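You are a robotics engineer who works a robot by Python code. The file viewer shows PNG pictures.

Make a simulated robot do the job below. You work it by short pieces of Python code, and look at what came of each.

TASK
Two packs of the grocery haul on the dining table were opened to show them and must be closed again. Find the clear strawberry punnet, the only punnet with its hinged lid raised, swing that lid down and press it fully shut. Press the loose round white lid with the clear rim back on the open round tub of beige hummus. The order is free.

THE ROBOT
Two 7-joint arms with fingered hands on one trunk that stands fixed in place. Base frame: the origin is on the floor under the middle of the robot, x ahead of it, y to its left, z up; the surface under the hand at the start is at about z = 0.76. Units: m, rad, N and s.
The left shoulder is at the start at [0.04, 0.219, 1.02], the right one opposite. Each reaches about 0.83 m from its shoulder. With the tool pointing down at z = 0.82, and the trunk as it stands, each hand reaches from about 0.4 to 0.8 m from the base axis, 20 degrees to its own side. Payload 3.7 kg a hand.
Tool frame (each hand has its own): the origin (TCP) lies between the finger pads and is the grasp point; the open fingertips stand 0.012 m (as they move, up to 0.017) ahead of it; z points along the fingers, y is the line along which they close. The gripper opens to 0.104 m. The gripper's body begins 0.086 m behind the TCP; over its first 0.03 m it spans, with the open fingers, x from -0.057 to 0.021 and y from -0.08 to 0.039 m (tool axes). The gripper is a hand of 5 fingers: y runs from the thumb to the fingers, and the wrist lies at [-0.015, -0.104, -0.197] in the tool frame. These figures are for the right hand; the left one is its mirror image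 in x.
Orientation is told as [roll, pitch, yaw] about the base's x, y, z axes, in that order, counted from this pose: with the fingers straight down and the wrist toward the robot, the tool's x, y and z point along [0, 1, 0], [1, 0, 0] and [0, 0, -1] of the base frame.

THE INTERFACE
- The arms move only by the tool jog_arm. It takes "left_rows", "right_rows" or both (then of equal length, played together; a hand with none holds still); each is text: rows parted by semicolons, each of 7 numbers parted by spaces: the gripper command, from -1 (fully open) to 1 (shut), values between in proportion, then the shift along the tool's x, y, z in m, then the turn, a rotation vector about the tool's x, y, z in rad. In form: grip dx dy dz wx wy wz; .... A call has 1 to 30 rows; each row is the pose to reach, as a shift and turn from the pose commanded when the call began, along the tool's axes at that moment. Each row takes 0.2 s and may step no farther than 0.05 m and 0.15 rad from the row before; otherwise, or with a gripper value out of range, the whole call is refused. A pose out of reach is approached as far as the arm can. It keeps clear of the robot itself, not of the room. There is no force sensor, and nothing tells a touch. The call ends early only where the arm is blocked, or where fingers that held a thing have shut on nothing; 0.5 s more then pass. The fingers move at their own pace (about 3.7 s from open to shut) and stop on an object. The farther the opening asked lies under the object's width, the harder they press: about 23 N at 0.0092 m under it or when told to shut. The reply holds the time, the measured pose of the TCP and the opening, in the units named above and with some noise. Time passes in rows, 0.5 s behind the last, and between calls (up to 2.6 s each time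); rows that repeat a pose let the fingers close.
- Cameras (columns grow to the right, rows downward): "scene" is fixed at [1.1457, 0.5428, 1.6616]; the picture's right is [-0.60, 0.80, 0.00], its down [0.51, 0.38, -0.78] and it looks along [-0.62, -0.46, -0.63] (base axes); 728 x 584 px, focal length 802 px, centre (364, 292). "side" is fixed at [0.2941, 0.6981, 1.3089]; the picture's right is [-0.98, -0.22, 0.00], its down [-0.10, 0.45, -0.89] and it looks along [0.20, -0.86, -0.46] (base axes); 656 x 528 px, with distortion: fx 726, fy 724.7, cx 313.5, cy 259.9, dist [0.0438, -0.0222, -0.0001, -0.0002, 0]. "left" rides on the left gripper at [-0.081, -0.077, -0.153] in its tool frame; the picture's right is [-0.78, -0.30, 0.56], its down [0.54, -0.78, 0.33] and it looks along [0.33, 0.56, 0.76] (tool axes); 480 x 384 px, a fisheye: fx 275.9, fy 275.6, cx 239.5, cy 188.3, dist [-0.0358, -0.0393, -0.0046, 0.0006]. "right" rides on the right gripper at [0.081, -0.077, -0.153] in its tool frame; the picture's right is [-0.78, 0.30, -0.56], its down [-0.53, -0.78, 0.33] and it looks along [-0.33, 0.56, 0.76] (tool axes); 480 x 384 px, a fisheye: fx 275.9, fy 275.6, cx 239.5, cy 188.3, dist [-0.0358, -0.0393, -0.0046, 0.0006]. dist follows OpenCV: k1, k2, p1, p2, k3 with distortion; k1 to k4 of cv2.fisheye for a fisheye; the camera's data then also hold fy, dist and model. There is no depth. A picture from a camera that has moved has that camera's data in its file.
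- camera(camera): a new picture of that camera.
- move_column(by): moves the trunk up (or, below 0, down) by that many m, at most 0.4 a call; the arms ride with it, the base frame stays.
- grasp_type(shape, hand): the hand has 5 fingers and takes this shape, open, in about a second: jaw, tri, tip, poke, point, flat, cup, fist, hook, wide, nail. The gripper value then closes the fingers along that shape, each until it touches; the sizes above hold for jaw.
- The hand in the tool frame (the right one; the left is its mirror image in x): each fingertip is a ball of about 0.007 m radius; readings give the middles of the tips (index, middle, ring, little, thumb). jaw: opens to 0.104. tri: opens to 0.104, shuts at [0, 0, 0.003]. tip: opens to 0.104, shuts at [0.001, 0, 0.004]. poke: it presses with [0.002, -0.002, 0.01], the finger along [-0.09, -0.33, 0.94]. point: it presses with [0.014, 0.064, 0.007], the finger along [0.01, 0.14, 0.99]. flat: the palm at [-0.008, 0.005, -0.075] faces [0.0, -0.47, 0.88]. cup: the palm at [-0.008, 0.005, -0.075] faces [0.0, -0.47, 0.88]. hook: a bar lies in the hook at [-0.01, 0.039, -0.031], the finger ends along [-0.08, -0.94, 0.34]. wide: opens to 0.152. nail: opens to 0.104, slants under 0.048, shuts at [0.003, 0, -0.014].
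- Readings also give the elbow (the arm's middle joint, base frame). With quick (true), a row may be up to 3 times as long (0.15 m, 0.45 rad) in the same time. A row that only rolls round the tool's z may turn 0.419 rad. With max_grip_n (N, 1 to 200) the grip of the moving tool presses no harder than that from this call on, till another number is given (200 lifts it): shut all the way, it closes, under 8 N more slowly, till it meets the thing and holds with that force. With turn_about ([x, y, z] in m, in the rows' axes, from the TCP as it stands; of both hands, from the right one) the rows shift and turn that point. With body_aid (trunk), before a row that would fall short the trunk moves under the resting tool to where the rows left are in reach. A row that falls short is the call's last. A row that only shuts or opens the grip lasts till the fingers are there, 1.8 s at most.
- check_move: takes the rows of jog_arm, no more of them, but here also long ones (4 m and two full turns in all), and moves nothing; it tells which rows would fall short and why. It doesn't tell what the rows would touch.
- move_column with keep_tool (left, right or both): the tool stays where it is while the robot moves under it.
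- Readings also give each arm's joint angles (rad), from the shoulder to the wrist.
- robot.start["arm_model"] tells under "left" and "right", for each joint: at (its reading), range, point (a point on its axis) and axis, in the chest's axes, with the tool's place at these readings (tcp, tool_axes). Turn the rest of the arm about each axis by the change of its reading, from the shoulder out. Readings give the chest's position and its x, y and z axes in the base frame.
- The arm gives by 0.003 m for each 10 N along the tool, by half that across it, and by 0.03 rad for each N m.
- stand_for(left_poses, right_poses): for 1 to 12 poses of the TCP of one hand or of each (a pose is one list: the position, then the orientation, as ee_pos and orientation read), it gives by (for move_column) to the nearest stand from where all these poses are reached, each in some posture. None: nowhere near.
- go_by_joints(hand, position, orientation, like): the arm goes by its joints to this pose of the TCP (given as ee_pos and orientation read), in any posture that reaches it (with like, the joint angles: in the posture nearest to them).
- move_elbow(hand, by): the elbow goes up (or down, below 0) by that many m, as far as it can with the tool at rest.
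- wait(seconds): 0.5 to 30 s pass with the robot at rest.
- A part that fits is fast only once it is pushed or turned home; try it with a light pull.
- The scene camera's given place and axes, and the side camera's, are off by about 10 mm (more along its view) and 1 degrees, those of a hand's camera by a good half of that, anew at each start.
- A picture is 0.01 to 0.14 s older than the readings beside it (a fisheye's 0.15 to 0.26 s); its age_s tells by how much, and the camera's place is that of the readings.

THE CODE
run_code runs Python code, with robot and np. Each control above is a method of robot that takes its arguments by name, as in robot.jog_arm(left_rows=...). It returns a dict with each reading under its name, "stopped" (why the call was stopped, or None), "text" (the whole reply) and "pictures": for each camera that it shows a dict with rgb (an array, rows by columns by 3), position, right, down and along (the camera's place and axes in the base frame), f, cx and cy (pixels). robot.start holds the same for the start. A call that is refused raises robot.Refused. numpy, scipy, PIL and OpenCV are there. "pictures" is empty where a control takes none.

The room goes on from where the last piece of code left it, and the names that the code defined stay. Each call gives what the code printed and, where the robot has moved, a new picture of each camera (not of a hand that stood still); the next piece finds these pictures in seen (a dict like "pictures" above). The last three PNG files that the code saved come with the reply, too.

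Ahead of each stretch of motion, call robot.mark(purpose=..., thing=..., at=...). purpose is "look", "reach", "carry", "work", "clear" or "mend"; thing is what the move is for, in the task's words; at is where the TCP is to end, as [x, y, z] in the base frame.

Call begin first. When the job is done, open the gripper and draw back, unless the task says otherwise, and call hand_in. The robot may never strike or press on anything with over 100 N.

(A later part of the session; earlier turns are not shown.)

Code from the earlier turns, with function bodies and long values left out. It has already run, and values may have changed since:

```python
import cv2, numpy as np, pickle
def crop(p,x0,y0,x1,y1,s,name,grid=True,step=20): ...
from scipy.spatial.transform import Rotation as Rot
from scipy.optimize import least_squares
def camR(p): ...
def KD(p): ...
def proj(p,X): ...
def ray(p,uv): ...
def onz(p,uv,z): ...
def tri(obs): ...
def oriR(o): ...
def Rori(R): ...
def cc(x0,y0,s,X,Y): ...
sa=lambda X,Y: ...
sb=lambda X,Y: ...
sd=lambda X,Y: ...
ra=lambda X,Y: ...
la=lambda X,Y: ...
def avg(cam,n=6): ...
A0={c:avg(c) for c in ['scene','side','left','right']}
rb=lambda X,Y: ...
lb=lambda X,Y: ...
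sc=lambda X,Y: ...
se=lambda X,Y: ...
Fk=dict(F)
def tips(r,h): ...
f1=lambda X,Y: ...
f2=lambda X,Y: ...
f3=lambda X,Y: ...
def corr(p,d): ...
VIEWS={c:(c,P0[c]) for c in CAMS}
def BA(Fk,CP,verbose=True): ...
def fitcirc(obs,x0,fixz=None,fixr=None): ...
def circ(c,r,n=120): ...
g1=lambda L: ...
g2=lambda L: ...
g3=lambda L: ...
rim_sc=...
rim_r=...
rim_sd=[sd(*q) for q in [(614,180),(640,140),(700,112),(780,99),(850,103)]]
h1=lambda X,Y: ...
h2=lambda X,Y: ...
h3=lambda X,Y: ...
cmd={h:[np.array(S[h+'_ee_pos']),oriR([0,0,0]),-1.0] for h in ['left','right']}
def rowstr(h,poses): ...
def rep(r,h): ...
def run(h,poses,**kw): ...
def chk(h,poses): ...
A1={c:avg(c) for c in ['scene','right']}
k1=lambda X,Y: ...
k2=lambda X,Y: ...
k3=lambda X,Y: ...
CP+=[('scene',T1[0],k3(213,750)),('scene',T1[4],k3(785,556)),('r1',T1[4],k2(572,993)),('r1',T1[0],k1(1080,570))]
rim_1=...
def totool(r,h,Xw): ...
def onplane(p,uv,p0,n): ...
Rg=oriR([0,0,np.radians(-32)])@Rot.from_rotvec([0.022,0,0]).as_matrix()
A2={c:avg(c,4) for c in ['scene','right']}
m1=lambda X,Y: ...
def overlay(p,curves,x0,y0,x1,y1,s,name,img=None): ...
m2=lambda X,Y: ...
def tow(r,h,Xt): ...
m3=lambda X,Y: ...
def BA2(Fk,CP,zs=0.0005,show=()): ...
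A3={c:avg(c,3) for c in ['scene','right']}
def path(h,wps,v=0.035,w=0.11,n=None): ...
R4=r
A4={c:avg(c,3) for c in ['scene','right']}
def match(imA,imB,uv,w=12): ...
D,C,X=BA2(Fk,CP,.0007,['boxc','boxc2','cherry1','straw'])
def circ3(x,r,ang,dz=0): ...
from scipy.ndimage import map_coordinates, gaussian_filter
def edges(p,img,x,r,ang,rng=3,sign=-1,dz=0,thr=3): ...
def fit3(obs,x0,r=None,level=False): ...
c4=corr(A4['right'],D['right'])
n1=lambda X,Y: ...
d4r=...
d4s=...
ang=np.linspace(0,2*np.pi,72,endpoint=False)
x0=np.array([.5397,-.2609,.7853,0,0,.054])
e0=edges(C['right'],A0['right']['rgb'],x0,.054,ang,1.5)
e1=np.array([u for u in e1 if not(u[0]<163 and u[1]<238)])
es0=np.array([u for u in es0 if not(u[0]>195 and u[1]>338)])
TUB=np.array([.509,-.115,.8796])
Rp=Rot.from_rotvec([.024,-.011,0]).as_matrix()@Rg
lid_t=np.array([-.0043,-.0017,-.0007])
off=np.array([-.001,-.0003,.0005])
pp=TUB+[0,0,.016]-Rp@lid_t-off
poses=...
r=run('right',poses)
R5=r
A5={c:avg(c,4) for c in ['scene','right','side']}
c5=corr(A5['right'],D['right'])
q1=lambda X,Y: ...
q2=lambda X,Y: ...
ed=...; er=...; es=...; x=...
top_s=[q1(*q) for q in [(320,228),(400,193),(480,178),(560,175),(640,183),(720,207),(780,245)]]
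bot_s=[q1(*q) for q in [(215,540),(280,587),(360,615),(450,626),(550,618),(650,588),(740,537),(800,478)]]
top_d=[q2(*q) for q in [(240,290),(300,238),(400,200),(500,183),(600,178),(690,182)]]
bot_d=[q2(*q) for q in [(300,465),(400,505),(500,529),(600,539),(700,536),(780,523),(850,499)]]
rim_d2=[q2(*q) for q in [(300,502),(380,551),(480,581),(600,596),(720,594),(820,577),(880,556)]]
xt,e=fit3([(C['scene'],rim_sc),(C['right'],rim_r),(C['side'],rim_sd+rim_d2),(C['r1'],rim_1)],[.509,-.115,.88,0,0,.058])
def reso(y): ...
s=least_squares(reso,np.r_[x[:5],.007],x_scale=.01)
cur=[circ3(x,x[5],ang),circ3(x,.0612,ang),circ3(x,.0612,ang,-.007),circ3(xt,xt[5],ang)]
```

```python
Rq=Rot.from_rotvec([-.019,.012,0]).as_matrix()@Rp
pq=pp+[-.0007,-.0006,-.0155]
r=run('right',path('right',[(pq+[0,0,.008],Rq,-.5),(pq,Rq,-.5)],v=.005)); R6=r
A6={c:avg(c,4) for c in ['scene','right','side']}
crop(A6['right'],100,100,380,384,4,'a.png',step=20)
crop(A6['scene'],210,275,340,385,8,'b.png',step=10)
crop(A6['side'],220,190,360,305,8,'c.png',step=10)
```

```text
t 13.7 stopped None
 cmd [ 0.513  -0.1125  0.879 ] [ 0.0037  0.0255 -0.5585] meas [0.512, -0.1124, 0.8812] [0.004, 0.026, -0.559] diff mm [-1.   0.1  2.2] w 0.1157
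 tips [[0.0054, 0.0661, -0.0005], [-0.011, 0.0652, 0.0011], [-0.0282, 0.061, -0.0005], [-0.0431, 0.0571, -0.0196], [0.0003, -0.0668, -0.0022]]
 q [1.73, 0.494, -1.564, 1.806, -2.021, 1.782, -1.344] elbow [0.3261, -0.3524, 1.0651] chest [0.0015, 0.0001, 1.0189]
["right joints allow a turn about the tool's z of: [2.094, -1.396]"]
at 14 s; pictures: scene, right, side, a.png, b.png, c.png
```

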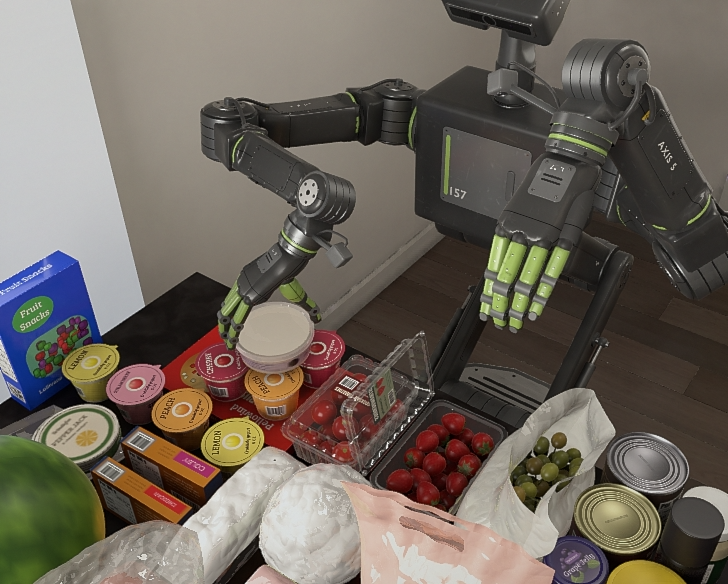

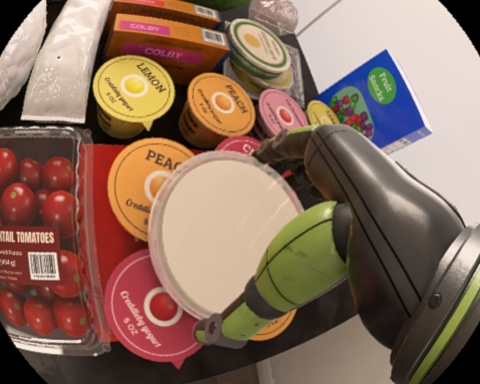

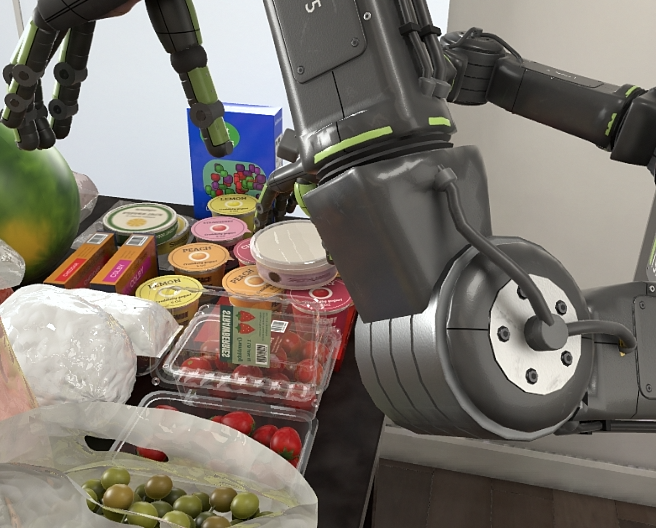

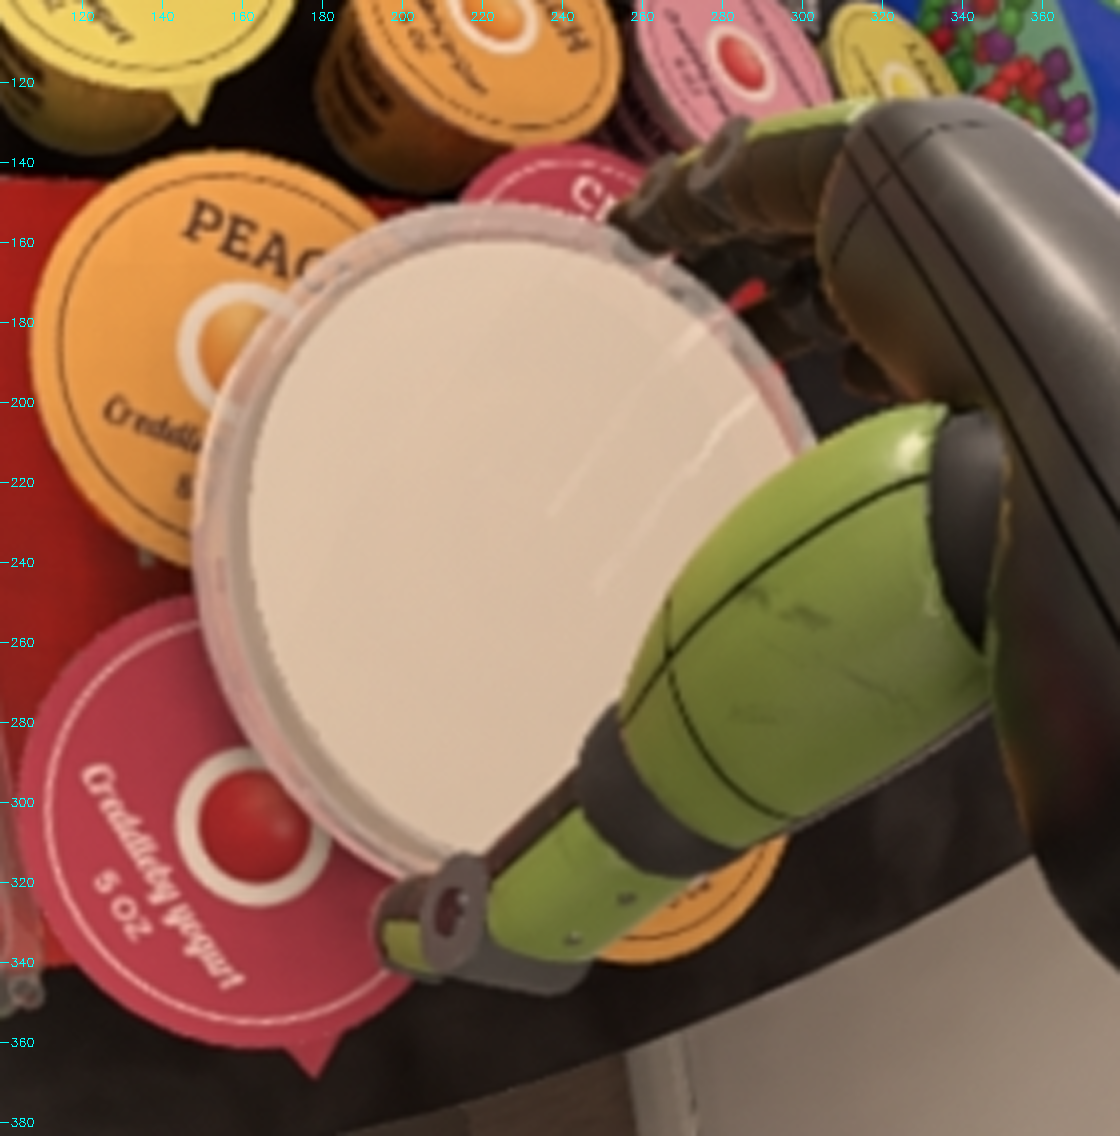

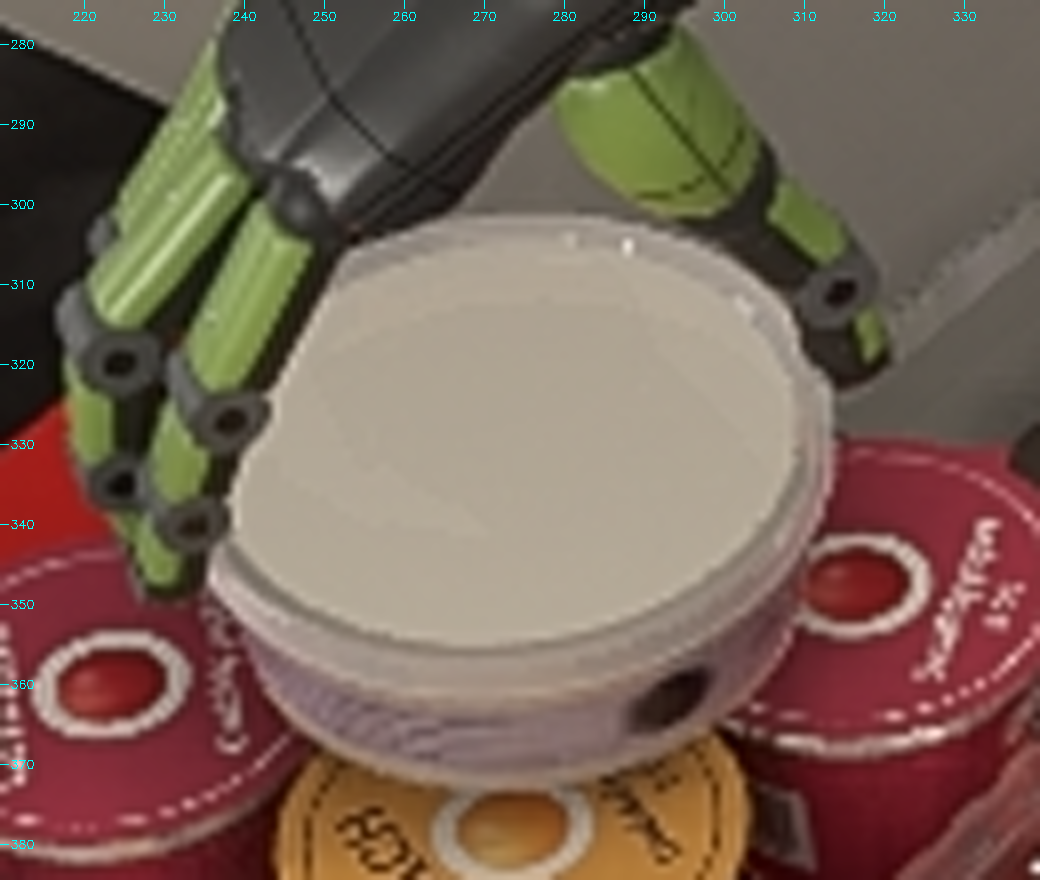

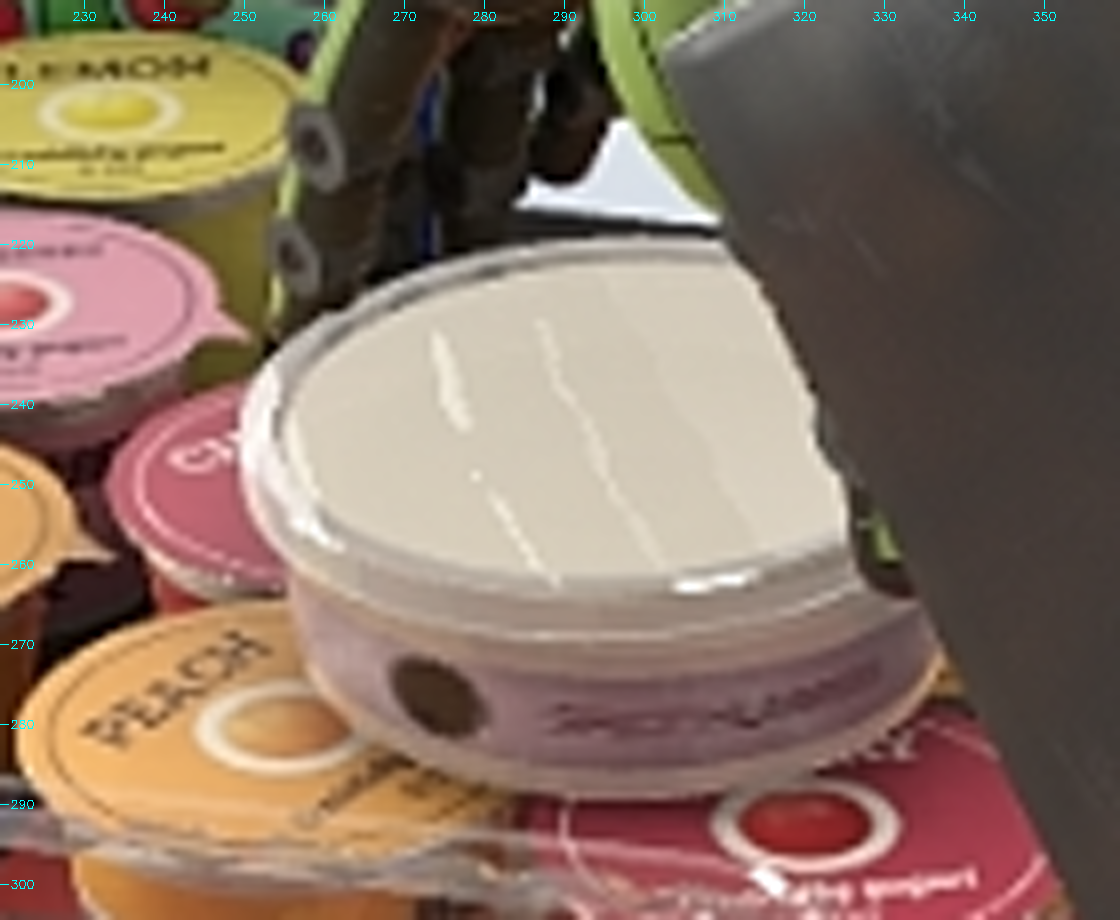

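```python
def lidfit(A,x,use=('right','scene','side'),masks=None,show=True):
    x=np.array(x,float); cams={'scene':C['scene'],'side':C['side']}
    for h in ('right','left'):
        if h in A: cams[h]=corr(A[h],D[h])
    for it in range(3):
        obs=[]
        for c in use:
            e=edges(cams[c],A[c]['rgb'],x,x[5],ang,2.5 if c=='right' else 1.6,thr=5)
            if masks and c in masks: e=np.array([u for u in e if masks[c](u)])
            if len(e): obs.append((cams[c],e))
        x,e=fit3(obs,x)
    print(x,e,[len(o[1]) for o in obs])
    cur=[circ3(x,x[5],ang),circ3(x,.0615,ang),circ3(x,.0615,ang,-.007),circ3(np.r_[TUB,0,0],.0583,ang)]
    if show:
        overlay(C['scene'],cur,210,275,340,385,8,'b.png',img=A['scene']['rgb']); overlay(C['side'],cur,220,190,360,305,8,'c.png',img=A['side']['rgb'])
    return x
MK={'right':lambda u:(u[0]-296)*(311-214)-(u[1]-214)*(213-296)<0,'scene':lambda u:not(u[0]<251 and u[1]<340),'side':lambda u:u[0]<310}
xm,e=fit3([(C['scene'],[q1(*q) for q in [(380,272),(500,241),(620,247),(720,290),(785,370),(785,480),(700,580),(580,635),(460,646),(340,620),(260,565)]]),(C['side'],[q2(*q) for q in [(700,262),(600,262),(480,283),(370,330),(290,405),(300,470),(380,530),(500,567),(620,576),(760,563)]])],np.r_[TUB,0,0,.055]); print(xm,e)
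xl6=lidfit(A6,xm,masks=MK)
```

```text
[ 0.51   -0.1135  0.884  -0.0427  0.0499  0.0539] 0.23
[ 0.5101 -0.1142  0.8835 -0.0378  0.038   0.0544] 0.29 [44, 57, 43]
at 14 s; pictures: b.png, c.png
```

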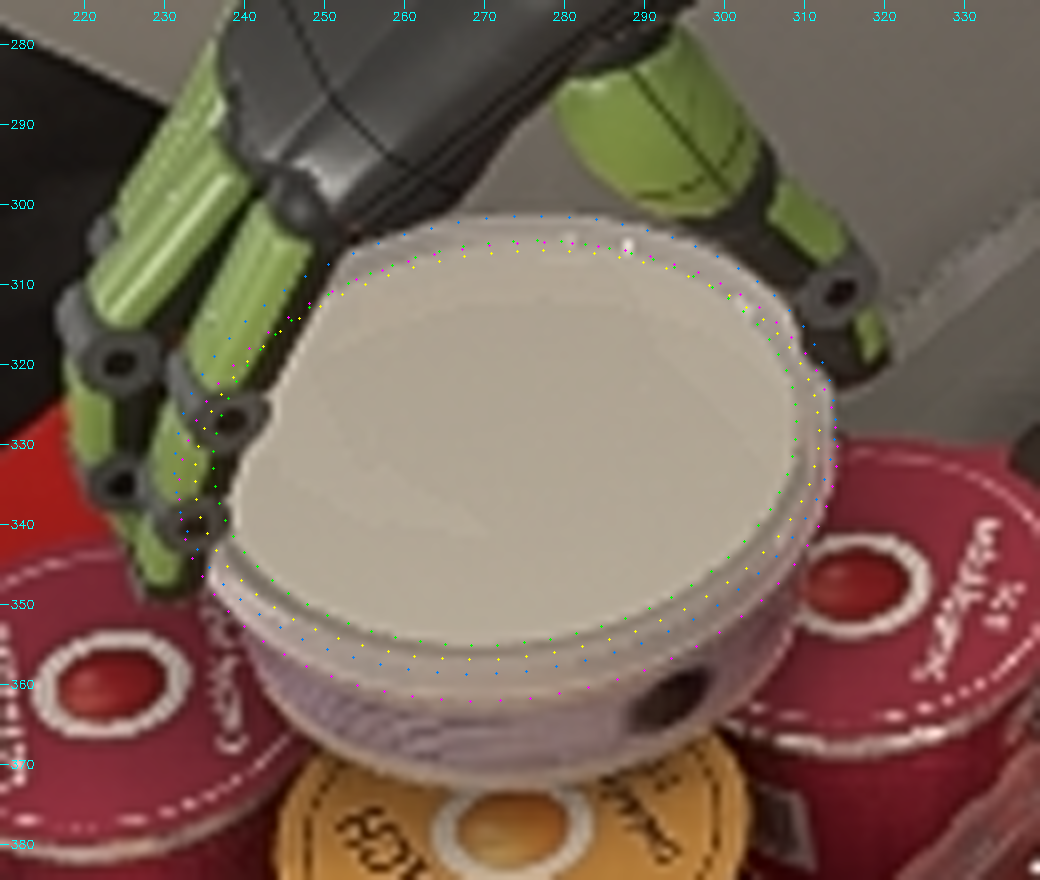

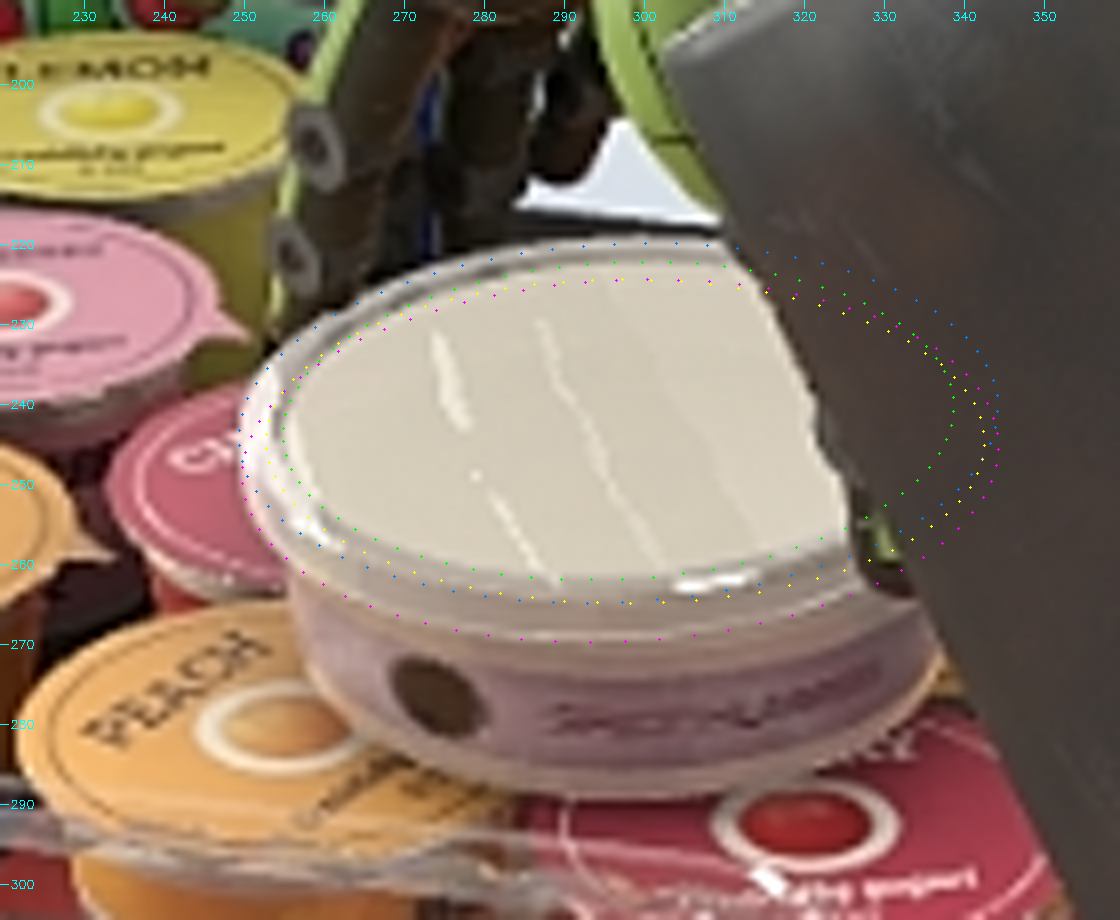

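```python
pq2=pq+[-.0012,-.0012,0]
r=run('right',[(pq+[-.0005,-.0005,.0006],Rq,-.5),(pq2+[0,0,.0006],Rq,-.5),(pq2,Rq,-.5),(pq2+[0,0,-.0006],Rq,-.5)]); R7=r
A7={c:avg(c,4) for c in ['scene','right','side']}
xl7=lidfit(A7,np.r_[xl6[:3]+[-.001,-.001,-.001],xl6[3:5]/2,.0544],masks=MK)
crop(A7['right'],100,100,380,384,4,'a.png',step=20)
```

```text
t 15.0 stopped None
 cmd [ 0.5118 -0.1137  0.8784] [ 0.0037  0.0255 -0.5585] meas [0.5114, -0.1132, 0.8799] [0.004, 0.024, -0.56] diff mm [-0.4  0.5  1.5] w 0.1152
 tips [[0.0054, 0.0661, -0.0005], [-0.011, 0.0652, 0.0011], [-0.0282, 0.061, -0.0005], [-0.0431, 0.0571, -0.0196], [0.0003, -0.0668, -0.0022]]
 q [1.728, 0.499, -1.566, 1.815, -2.023, 1.782, -1.34] elbow [0.327, -0.3533, 1.0673] chest [0.0019, 0.0001, 1.0189]
["right joints allow a turn about the tool's z of: [4.712, -1.396]"]
[ 0.5096 -0.1154  0.8817  0.0066  0.0052  0.0548] 0.4 [44, 57, 41]
at 15 s; pictures: scene, side, b.png, c.png, a.png
```

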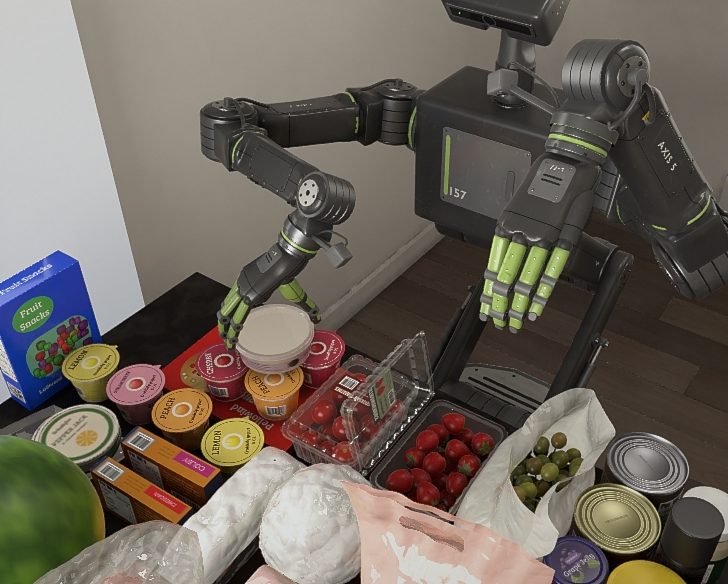

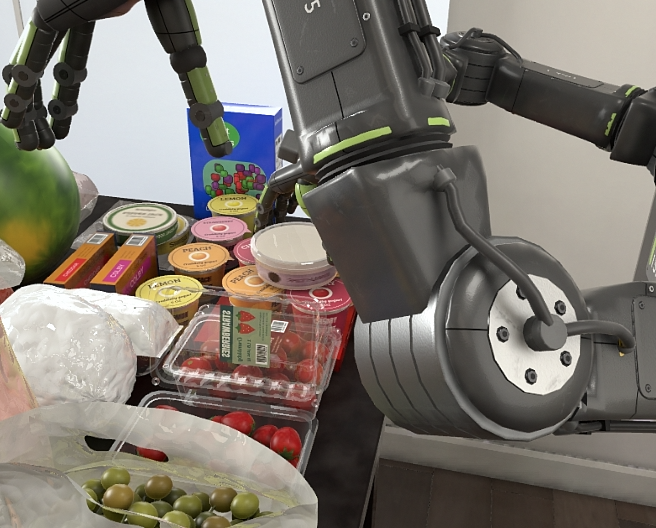

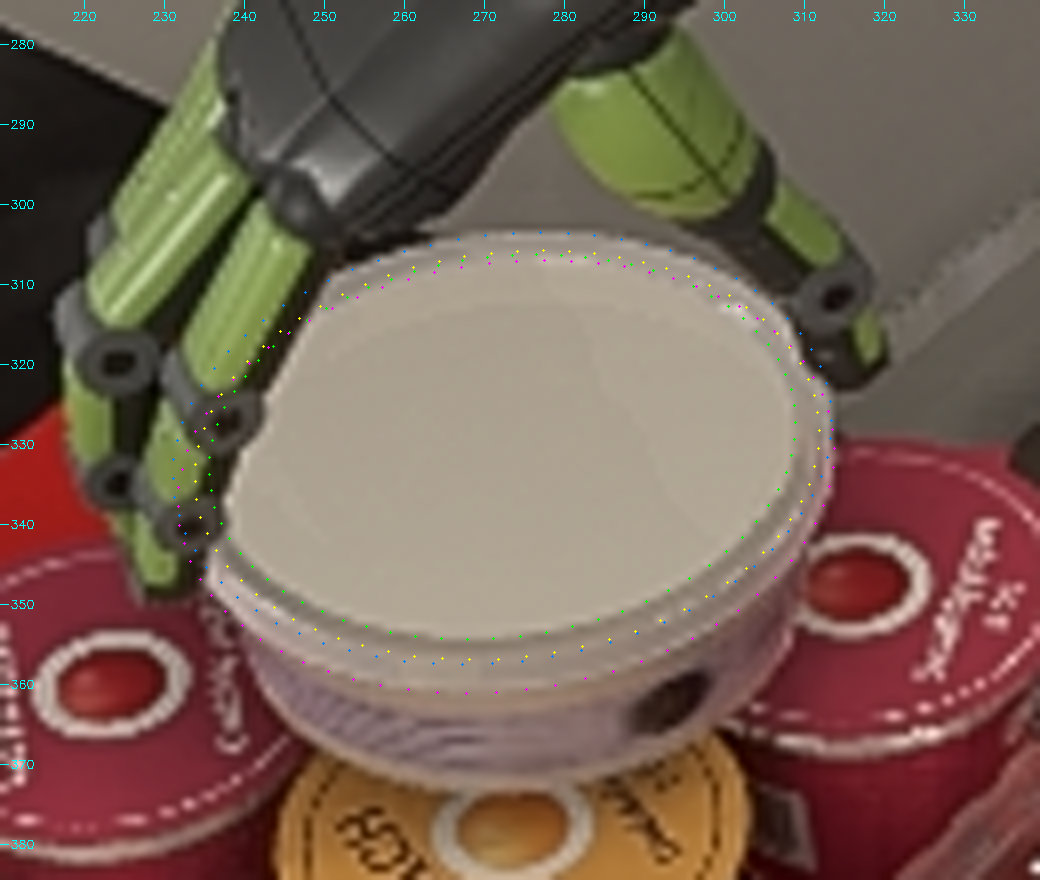

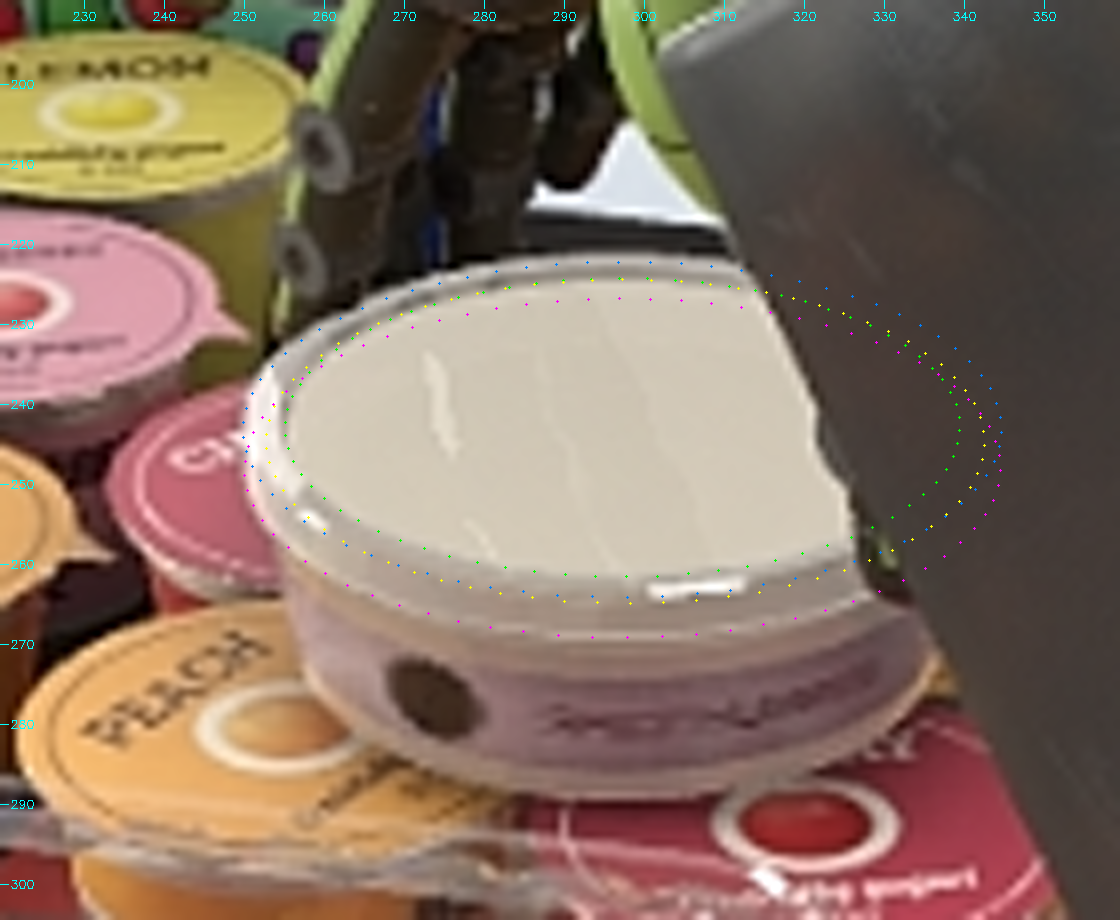

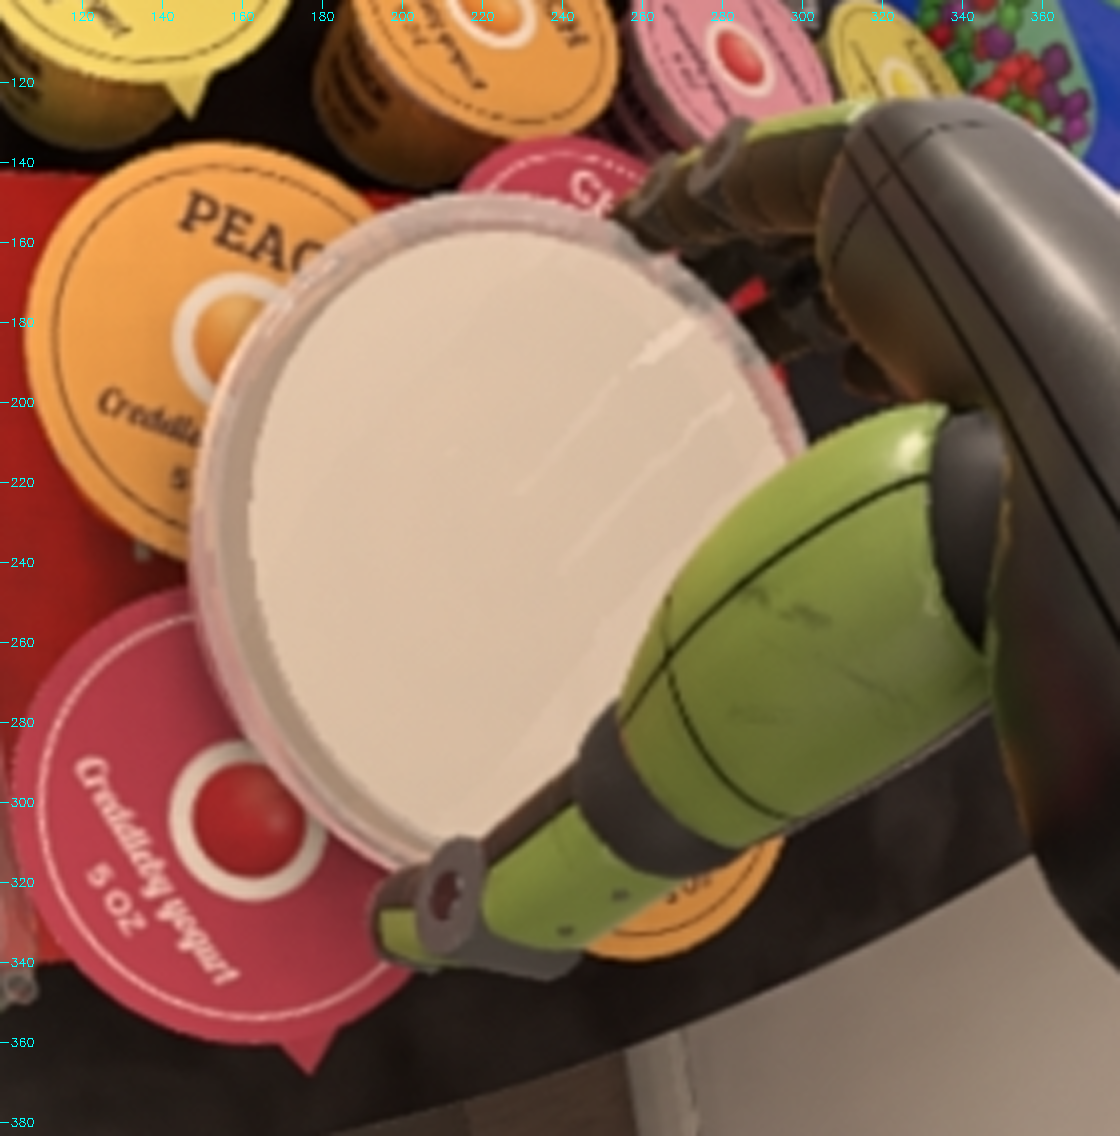

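```python
def alignR(R,a_tool,target):
    a=R@np.array(a_tool,float); a/=np.linalg.norm(a); t=np.array(target,float); t/=np.linalg.norm(t)
    ax=np.cross(a,t); return Rot.from_rotvec(ax/np.linalg.norm(ax)*np.arccos(a@t)).as_matrix()@R
Rk=alignR(oriR([0,0,np.radians(-32)]),[-.09,-.33,.94],[0,0,-1]); print(Rori(Rk))
LC=np.array([.5095,-.1152,.8817]); pk_t=np.array([.002,-.002,.003])   # middle of the pressing fingertip
ppress=LC+[0,0,.007]-Rk@pk_t
chk('right',[(ppress+[0,0,.035],Rk,-.85),(ppress-[0,0,.012],Rk,-.85)])
robot.mark(purpose='clear',thing='white lid set on the hummus tub',at=[float(v) for v in ppress+[0,0,.035]])
p0=cmd['right'][0].copy()
poses=[(p0,Rq,-.85)]
cmd['right'][2]=-.85
poses+=path('right',[(p0+[0,0,.016],Rq,-.85),(ppress+[0,0,.037],Rk,-.85)],v=.012,w=.1)
r=run('right',poses)
robot.mark(purpose='reach',thing='white lid on the hummus tub',at=[float(v) for v in ppress])
r=robot.grasp_type(shape='poke',hand='right'); rep(r,'right'); R8=r
A8={c:avg(c,4) for c in ['scene','right','side']}
crop(A8['scene'],190,230,350,385,7,'b.png',step=10)
crop(A8['side'],220,170,360,305,8,'c.png',step=10)
```

```text
[ 0.0955 -0.3362 -0.5747]
every row is in reach
right fingertips at the last pose, as now bent (base frame): [[0.563, -0.146, 0.904], [0.554, -0.16, 0.9], [0.542, -0.172, 0.9], [0.525, -0.181, 0.914], [0.454, -0.083, 0.861]]
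t 18.0 stopped None
 cmd [ 0.5091 -0.1176  0.929 ] [ 0.0955 -0.3362 -0.5747] meas [0.5073, -0.1174, 0.9311] [0.097, -0.331, -0.573] diff mm [-1.8  0.2  2.1] w 0.1411
 tips [[0.0067, 0.0765, -0.0097], [-0.0122, 0.0769, -0.0083], [-0.0277, 0.0776, -0.0118], [-0.0438, 0.0727, -0.0337], [0.0005, -0.0795, -0.0103]]
 q [1.993, 0.463, -1.815, 2.03, -2.149, 1.775, -1.063] elbow [0.3082, -0.3436, 1.1332] chest [0.0017, 0.0001, 1.0187]
["right joints allow a turn about the tool's z of: [4.538, -1.571]"]
t 19.6 stopped None
 cmd [ 0.5091 -0.1176  0.929 ] [ 0.0955 -0.3362 -0.5747] meas [0.5072, -0.1175, 0.9315] [0.095, -0.331, -0.573] diff mm [-1.9  0.1  2.5] w 0.0001
 tips [[0.0024, 0.0031, 0.0043], [-0.009, -0.0025, -0.0444], [-0.0249, -0.0073, -0.048], [-0.0383, -0.0081, -0.0568], [0.0101, 0.001, -0.0387]]
 q [1.993, 0.463, -1.813, 2.03, -2.147, 1.777, -1.065] elbow [0.3082, -0.3436, 1.1332] chest [0.0017, -0.0, 1.0187]
at 20 s; pictures: scene, right, side, b.png, c.png
```

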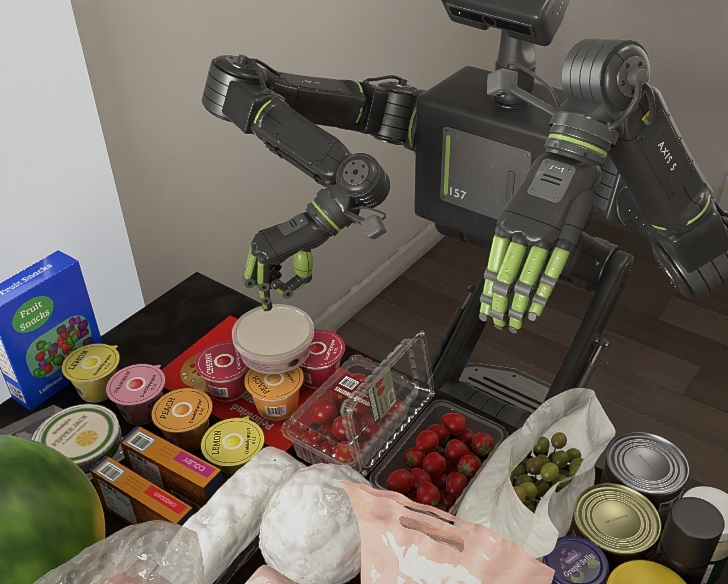

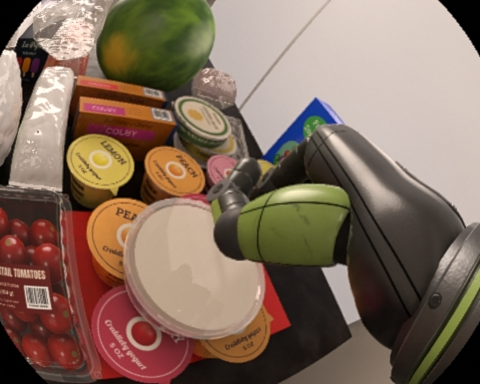

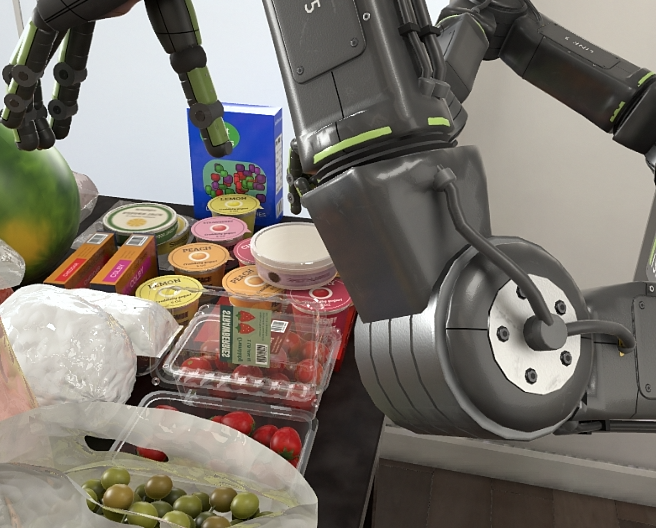

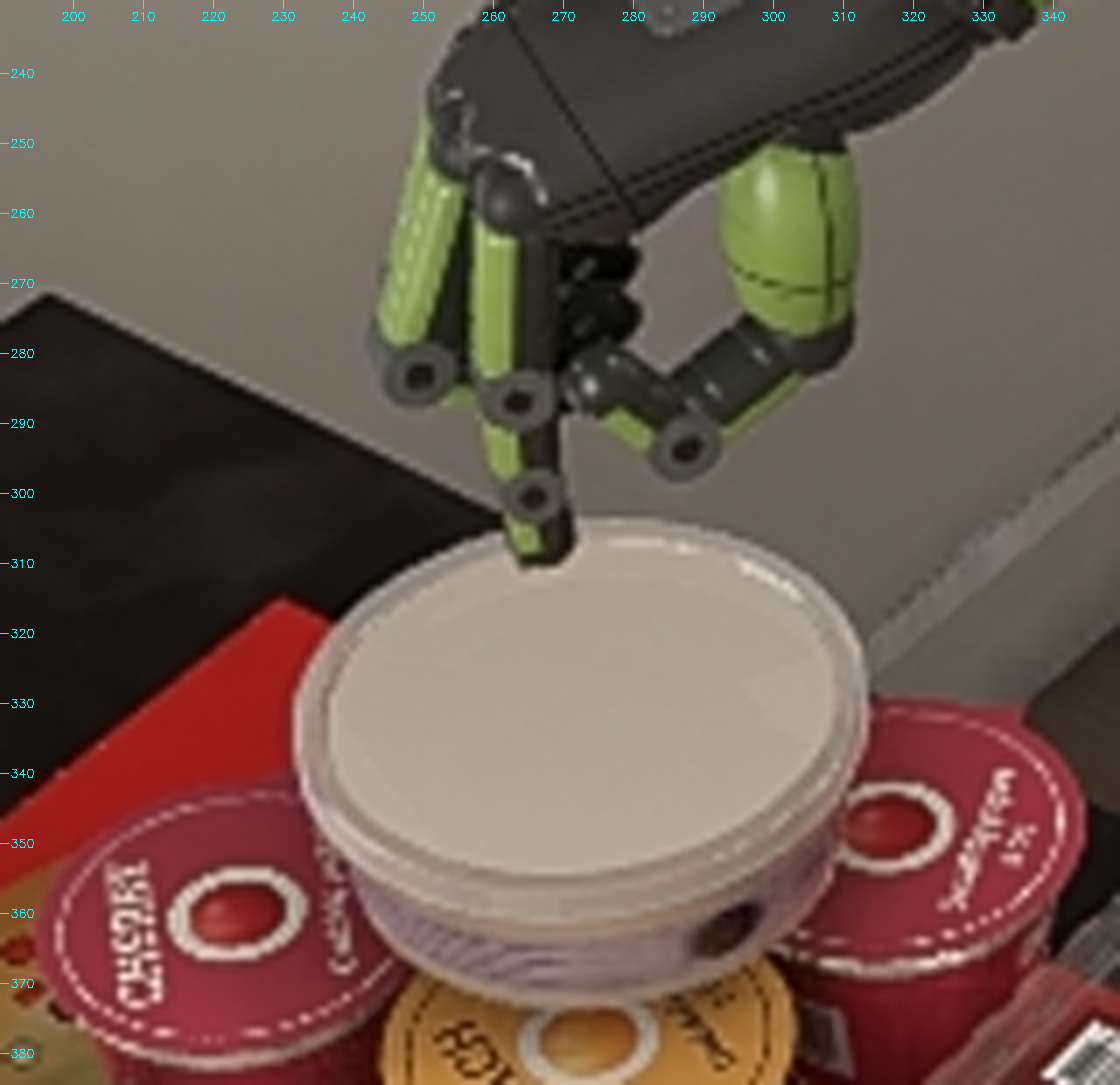

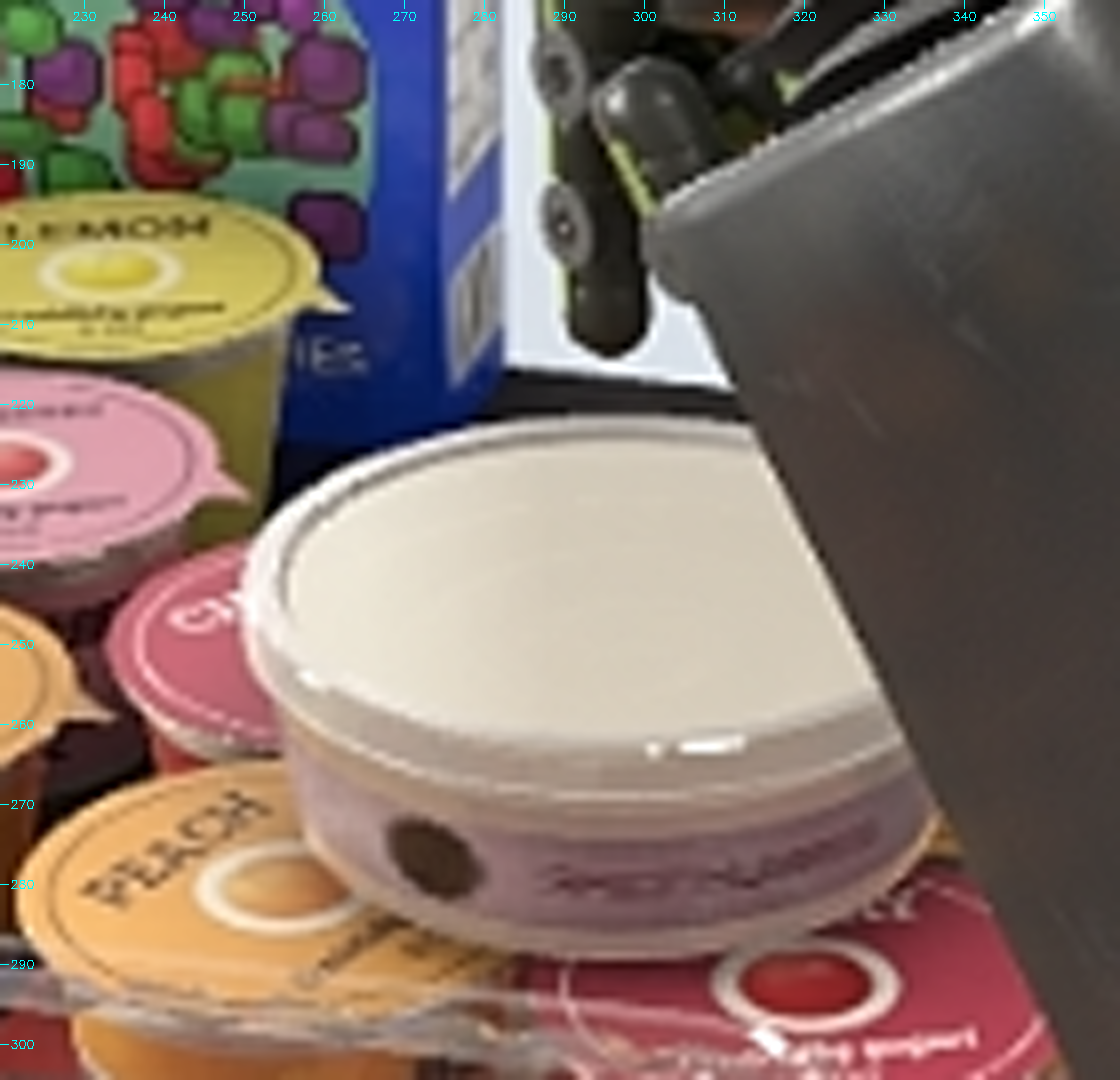

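```python
xl8=lidfit(A8,xl7,use=('scene','side'),masks={'scene':lambda u:not(259<u[0]<274 and u[1]<315),'side':lambda u:u[0]<312},show=False)
pk_t=np.array([.0024,.002,.004]); off=np.array([-.0019,.0001,.0024])
pc=LC+[0,0,.007]-Rk@pk_t-off
robot.mark(purpose='work',thing='press the white lid home on the hummus tub',at=[float(v) for v in pc+off])
poses=[(pc+[0,0,dz],Rk,-1) for dz in [.035,.024,.012,.004,0,-.003,-.006,-.008,-.0085]]
r=run('right',poses,max_grip_n=200); R9=r
print('tip',tips(r,'right')[0])
A9={c:avg(c,4) for c in ['scene','right','side']}
xl9=lidfit(A9,xl8,use=('scene','side'),masks={'scene':lambda u:not(245<u[0]<305 and u[1]<322),'side':lambda u:u[0]<312 and not(u[0]>272 and u[1]<240)},show=False)
crop(A9['scene'],190,230,350,385,7,'b.png',step=10)
crop(A9['side'],220,170,360,305,8,'c.png',step=10)
```

```text
[ 0.5094 -0.1145  0.8819  0.007   0.0107  0.0547] 0.25 [67, 33]
t 21.6 stopped None
 cmd [ 0.5073 -0.1159  0.8807] [ 0.0955 -0.3362 -0.5747] meas [0.5055, -0.1161, 0.8911] [0.105, -0.346, -0.579] diff mm [-1.8 -0.2 10.4] w 0.0001
 tips [[0.0021, 0.0013, 0.0035], [-0.0095, -0.0044, -0.0468], [-0.0242, -0.0065, -0.0559], [-0.0371, -0.0087, -0.0614], [0.0062, -0.0031, -0.0418]]
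 q [1.918, 0.445, -1.874, 2.059, -2.241, 1.773, -0.972] elbow [0.3191, -0.3389, 1.1141] chest [0.0006, 0.0012, 1.019]
["right joints allow a turn about the tool's z of: [4.538, -1.571]"]
tip [ 0.5088 -0.1153  0.8885]
[ 0.5098 -0.1144  0.8798  0.002  -0.0015  0.0542] 0.21 [48, 23]
at 22 s; pictures: scene, right, side, b.png, c.png
```

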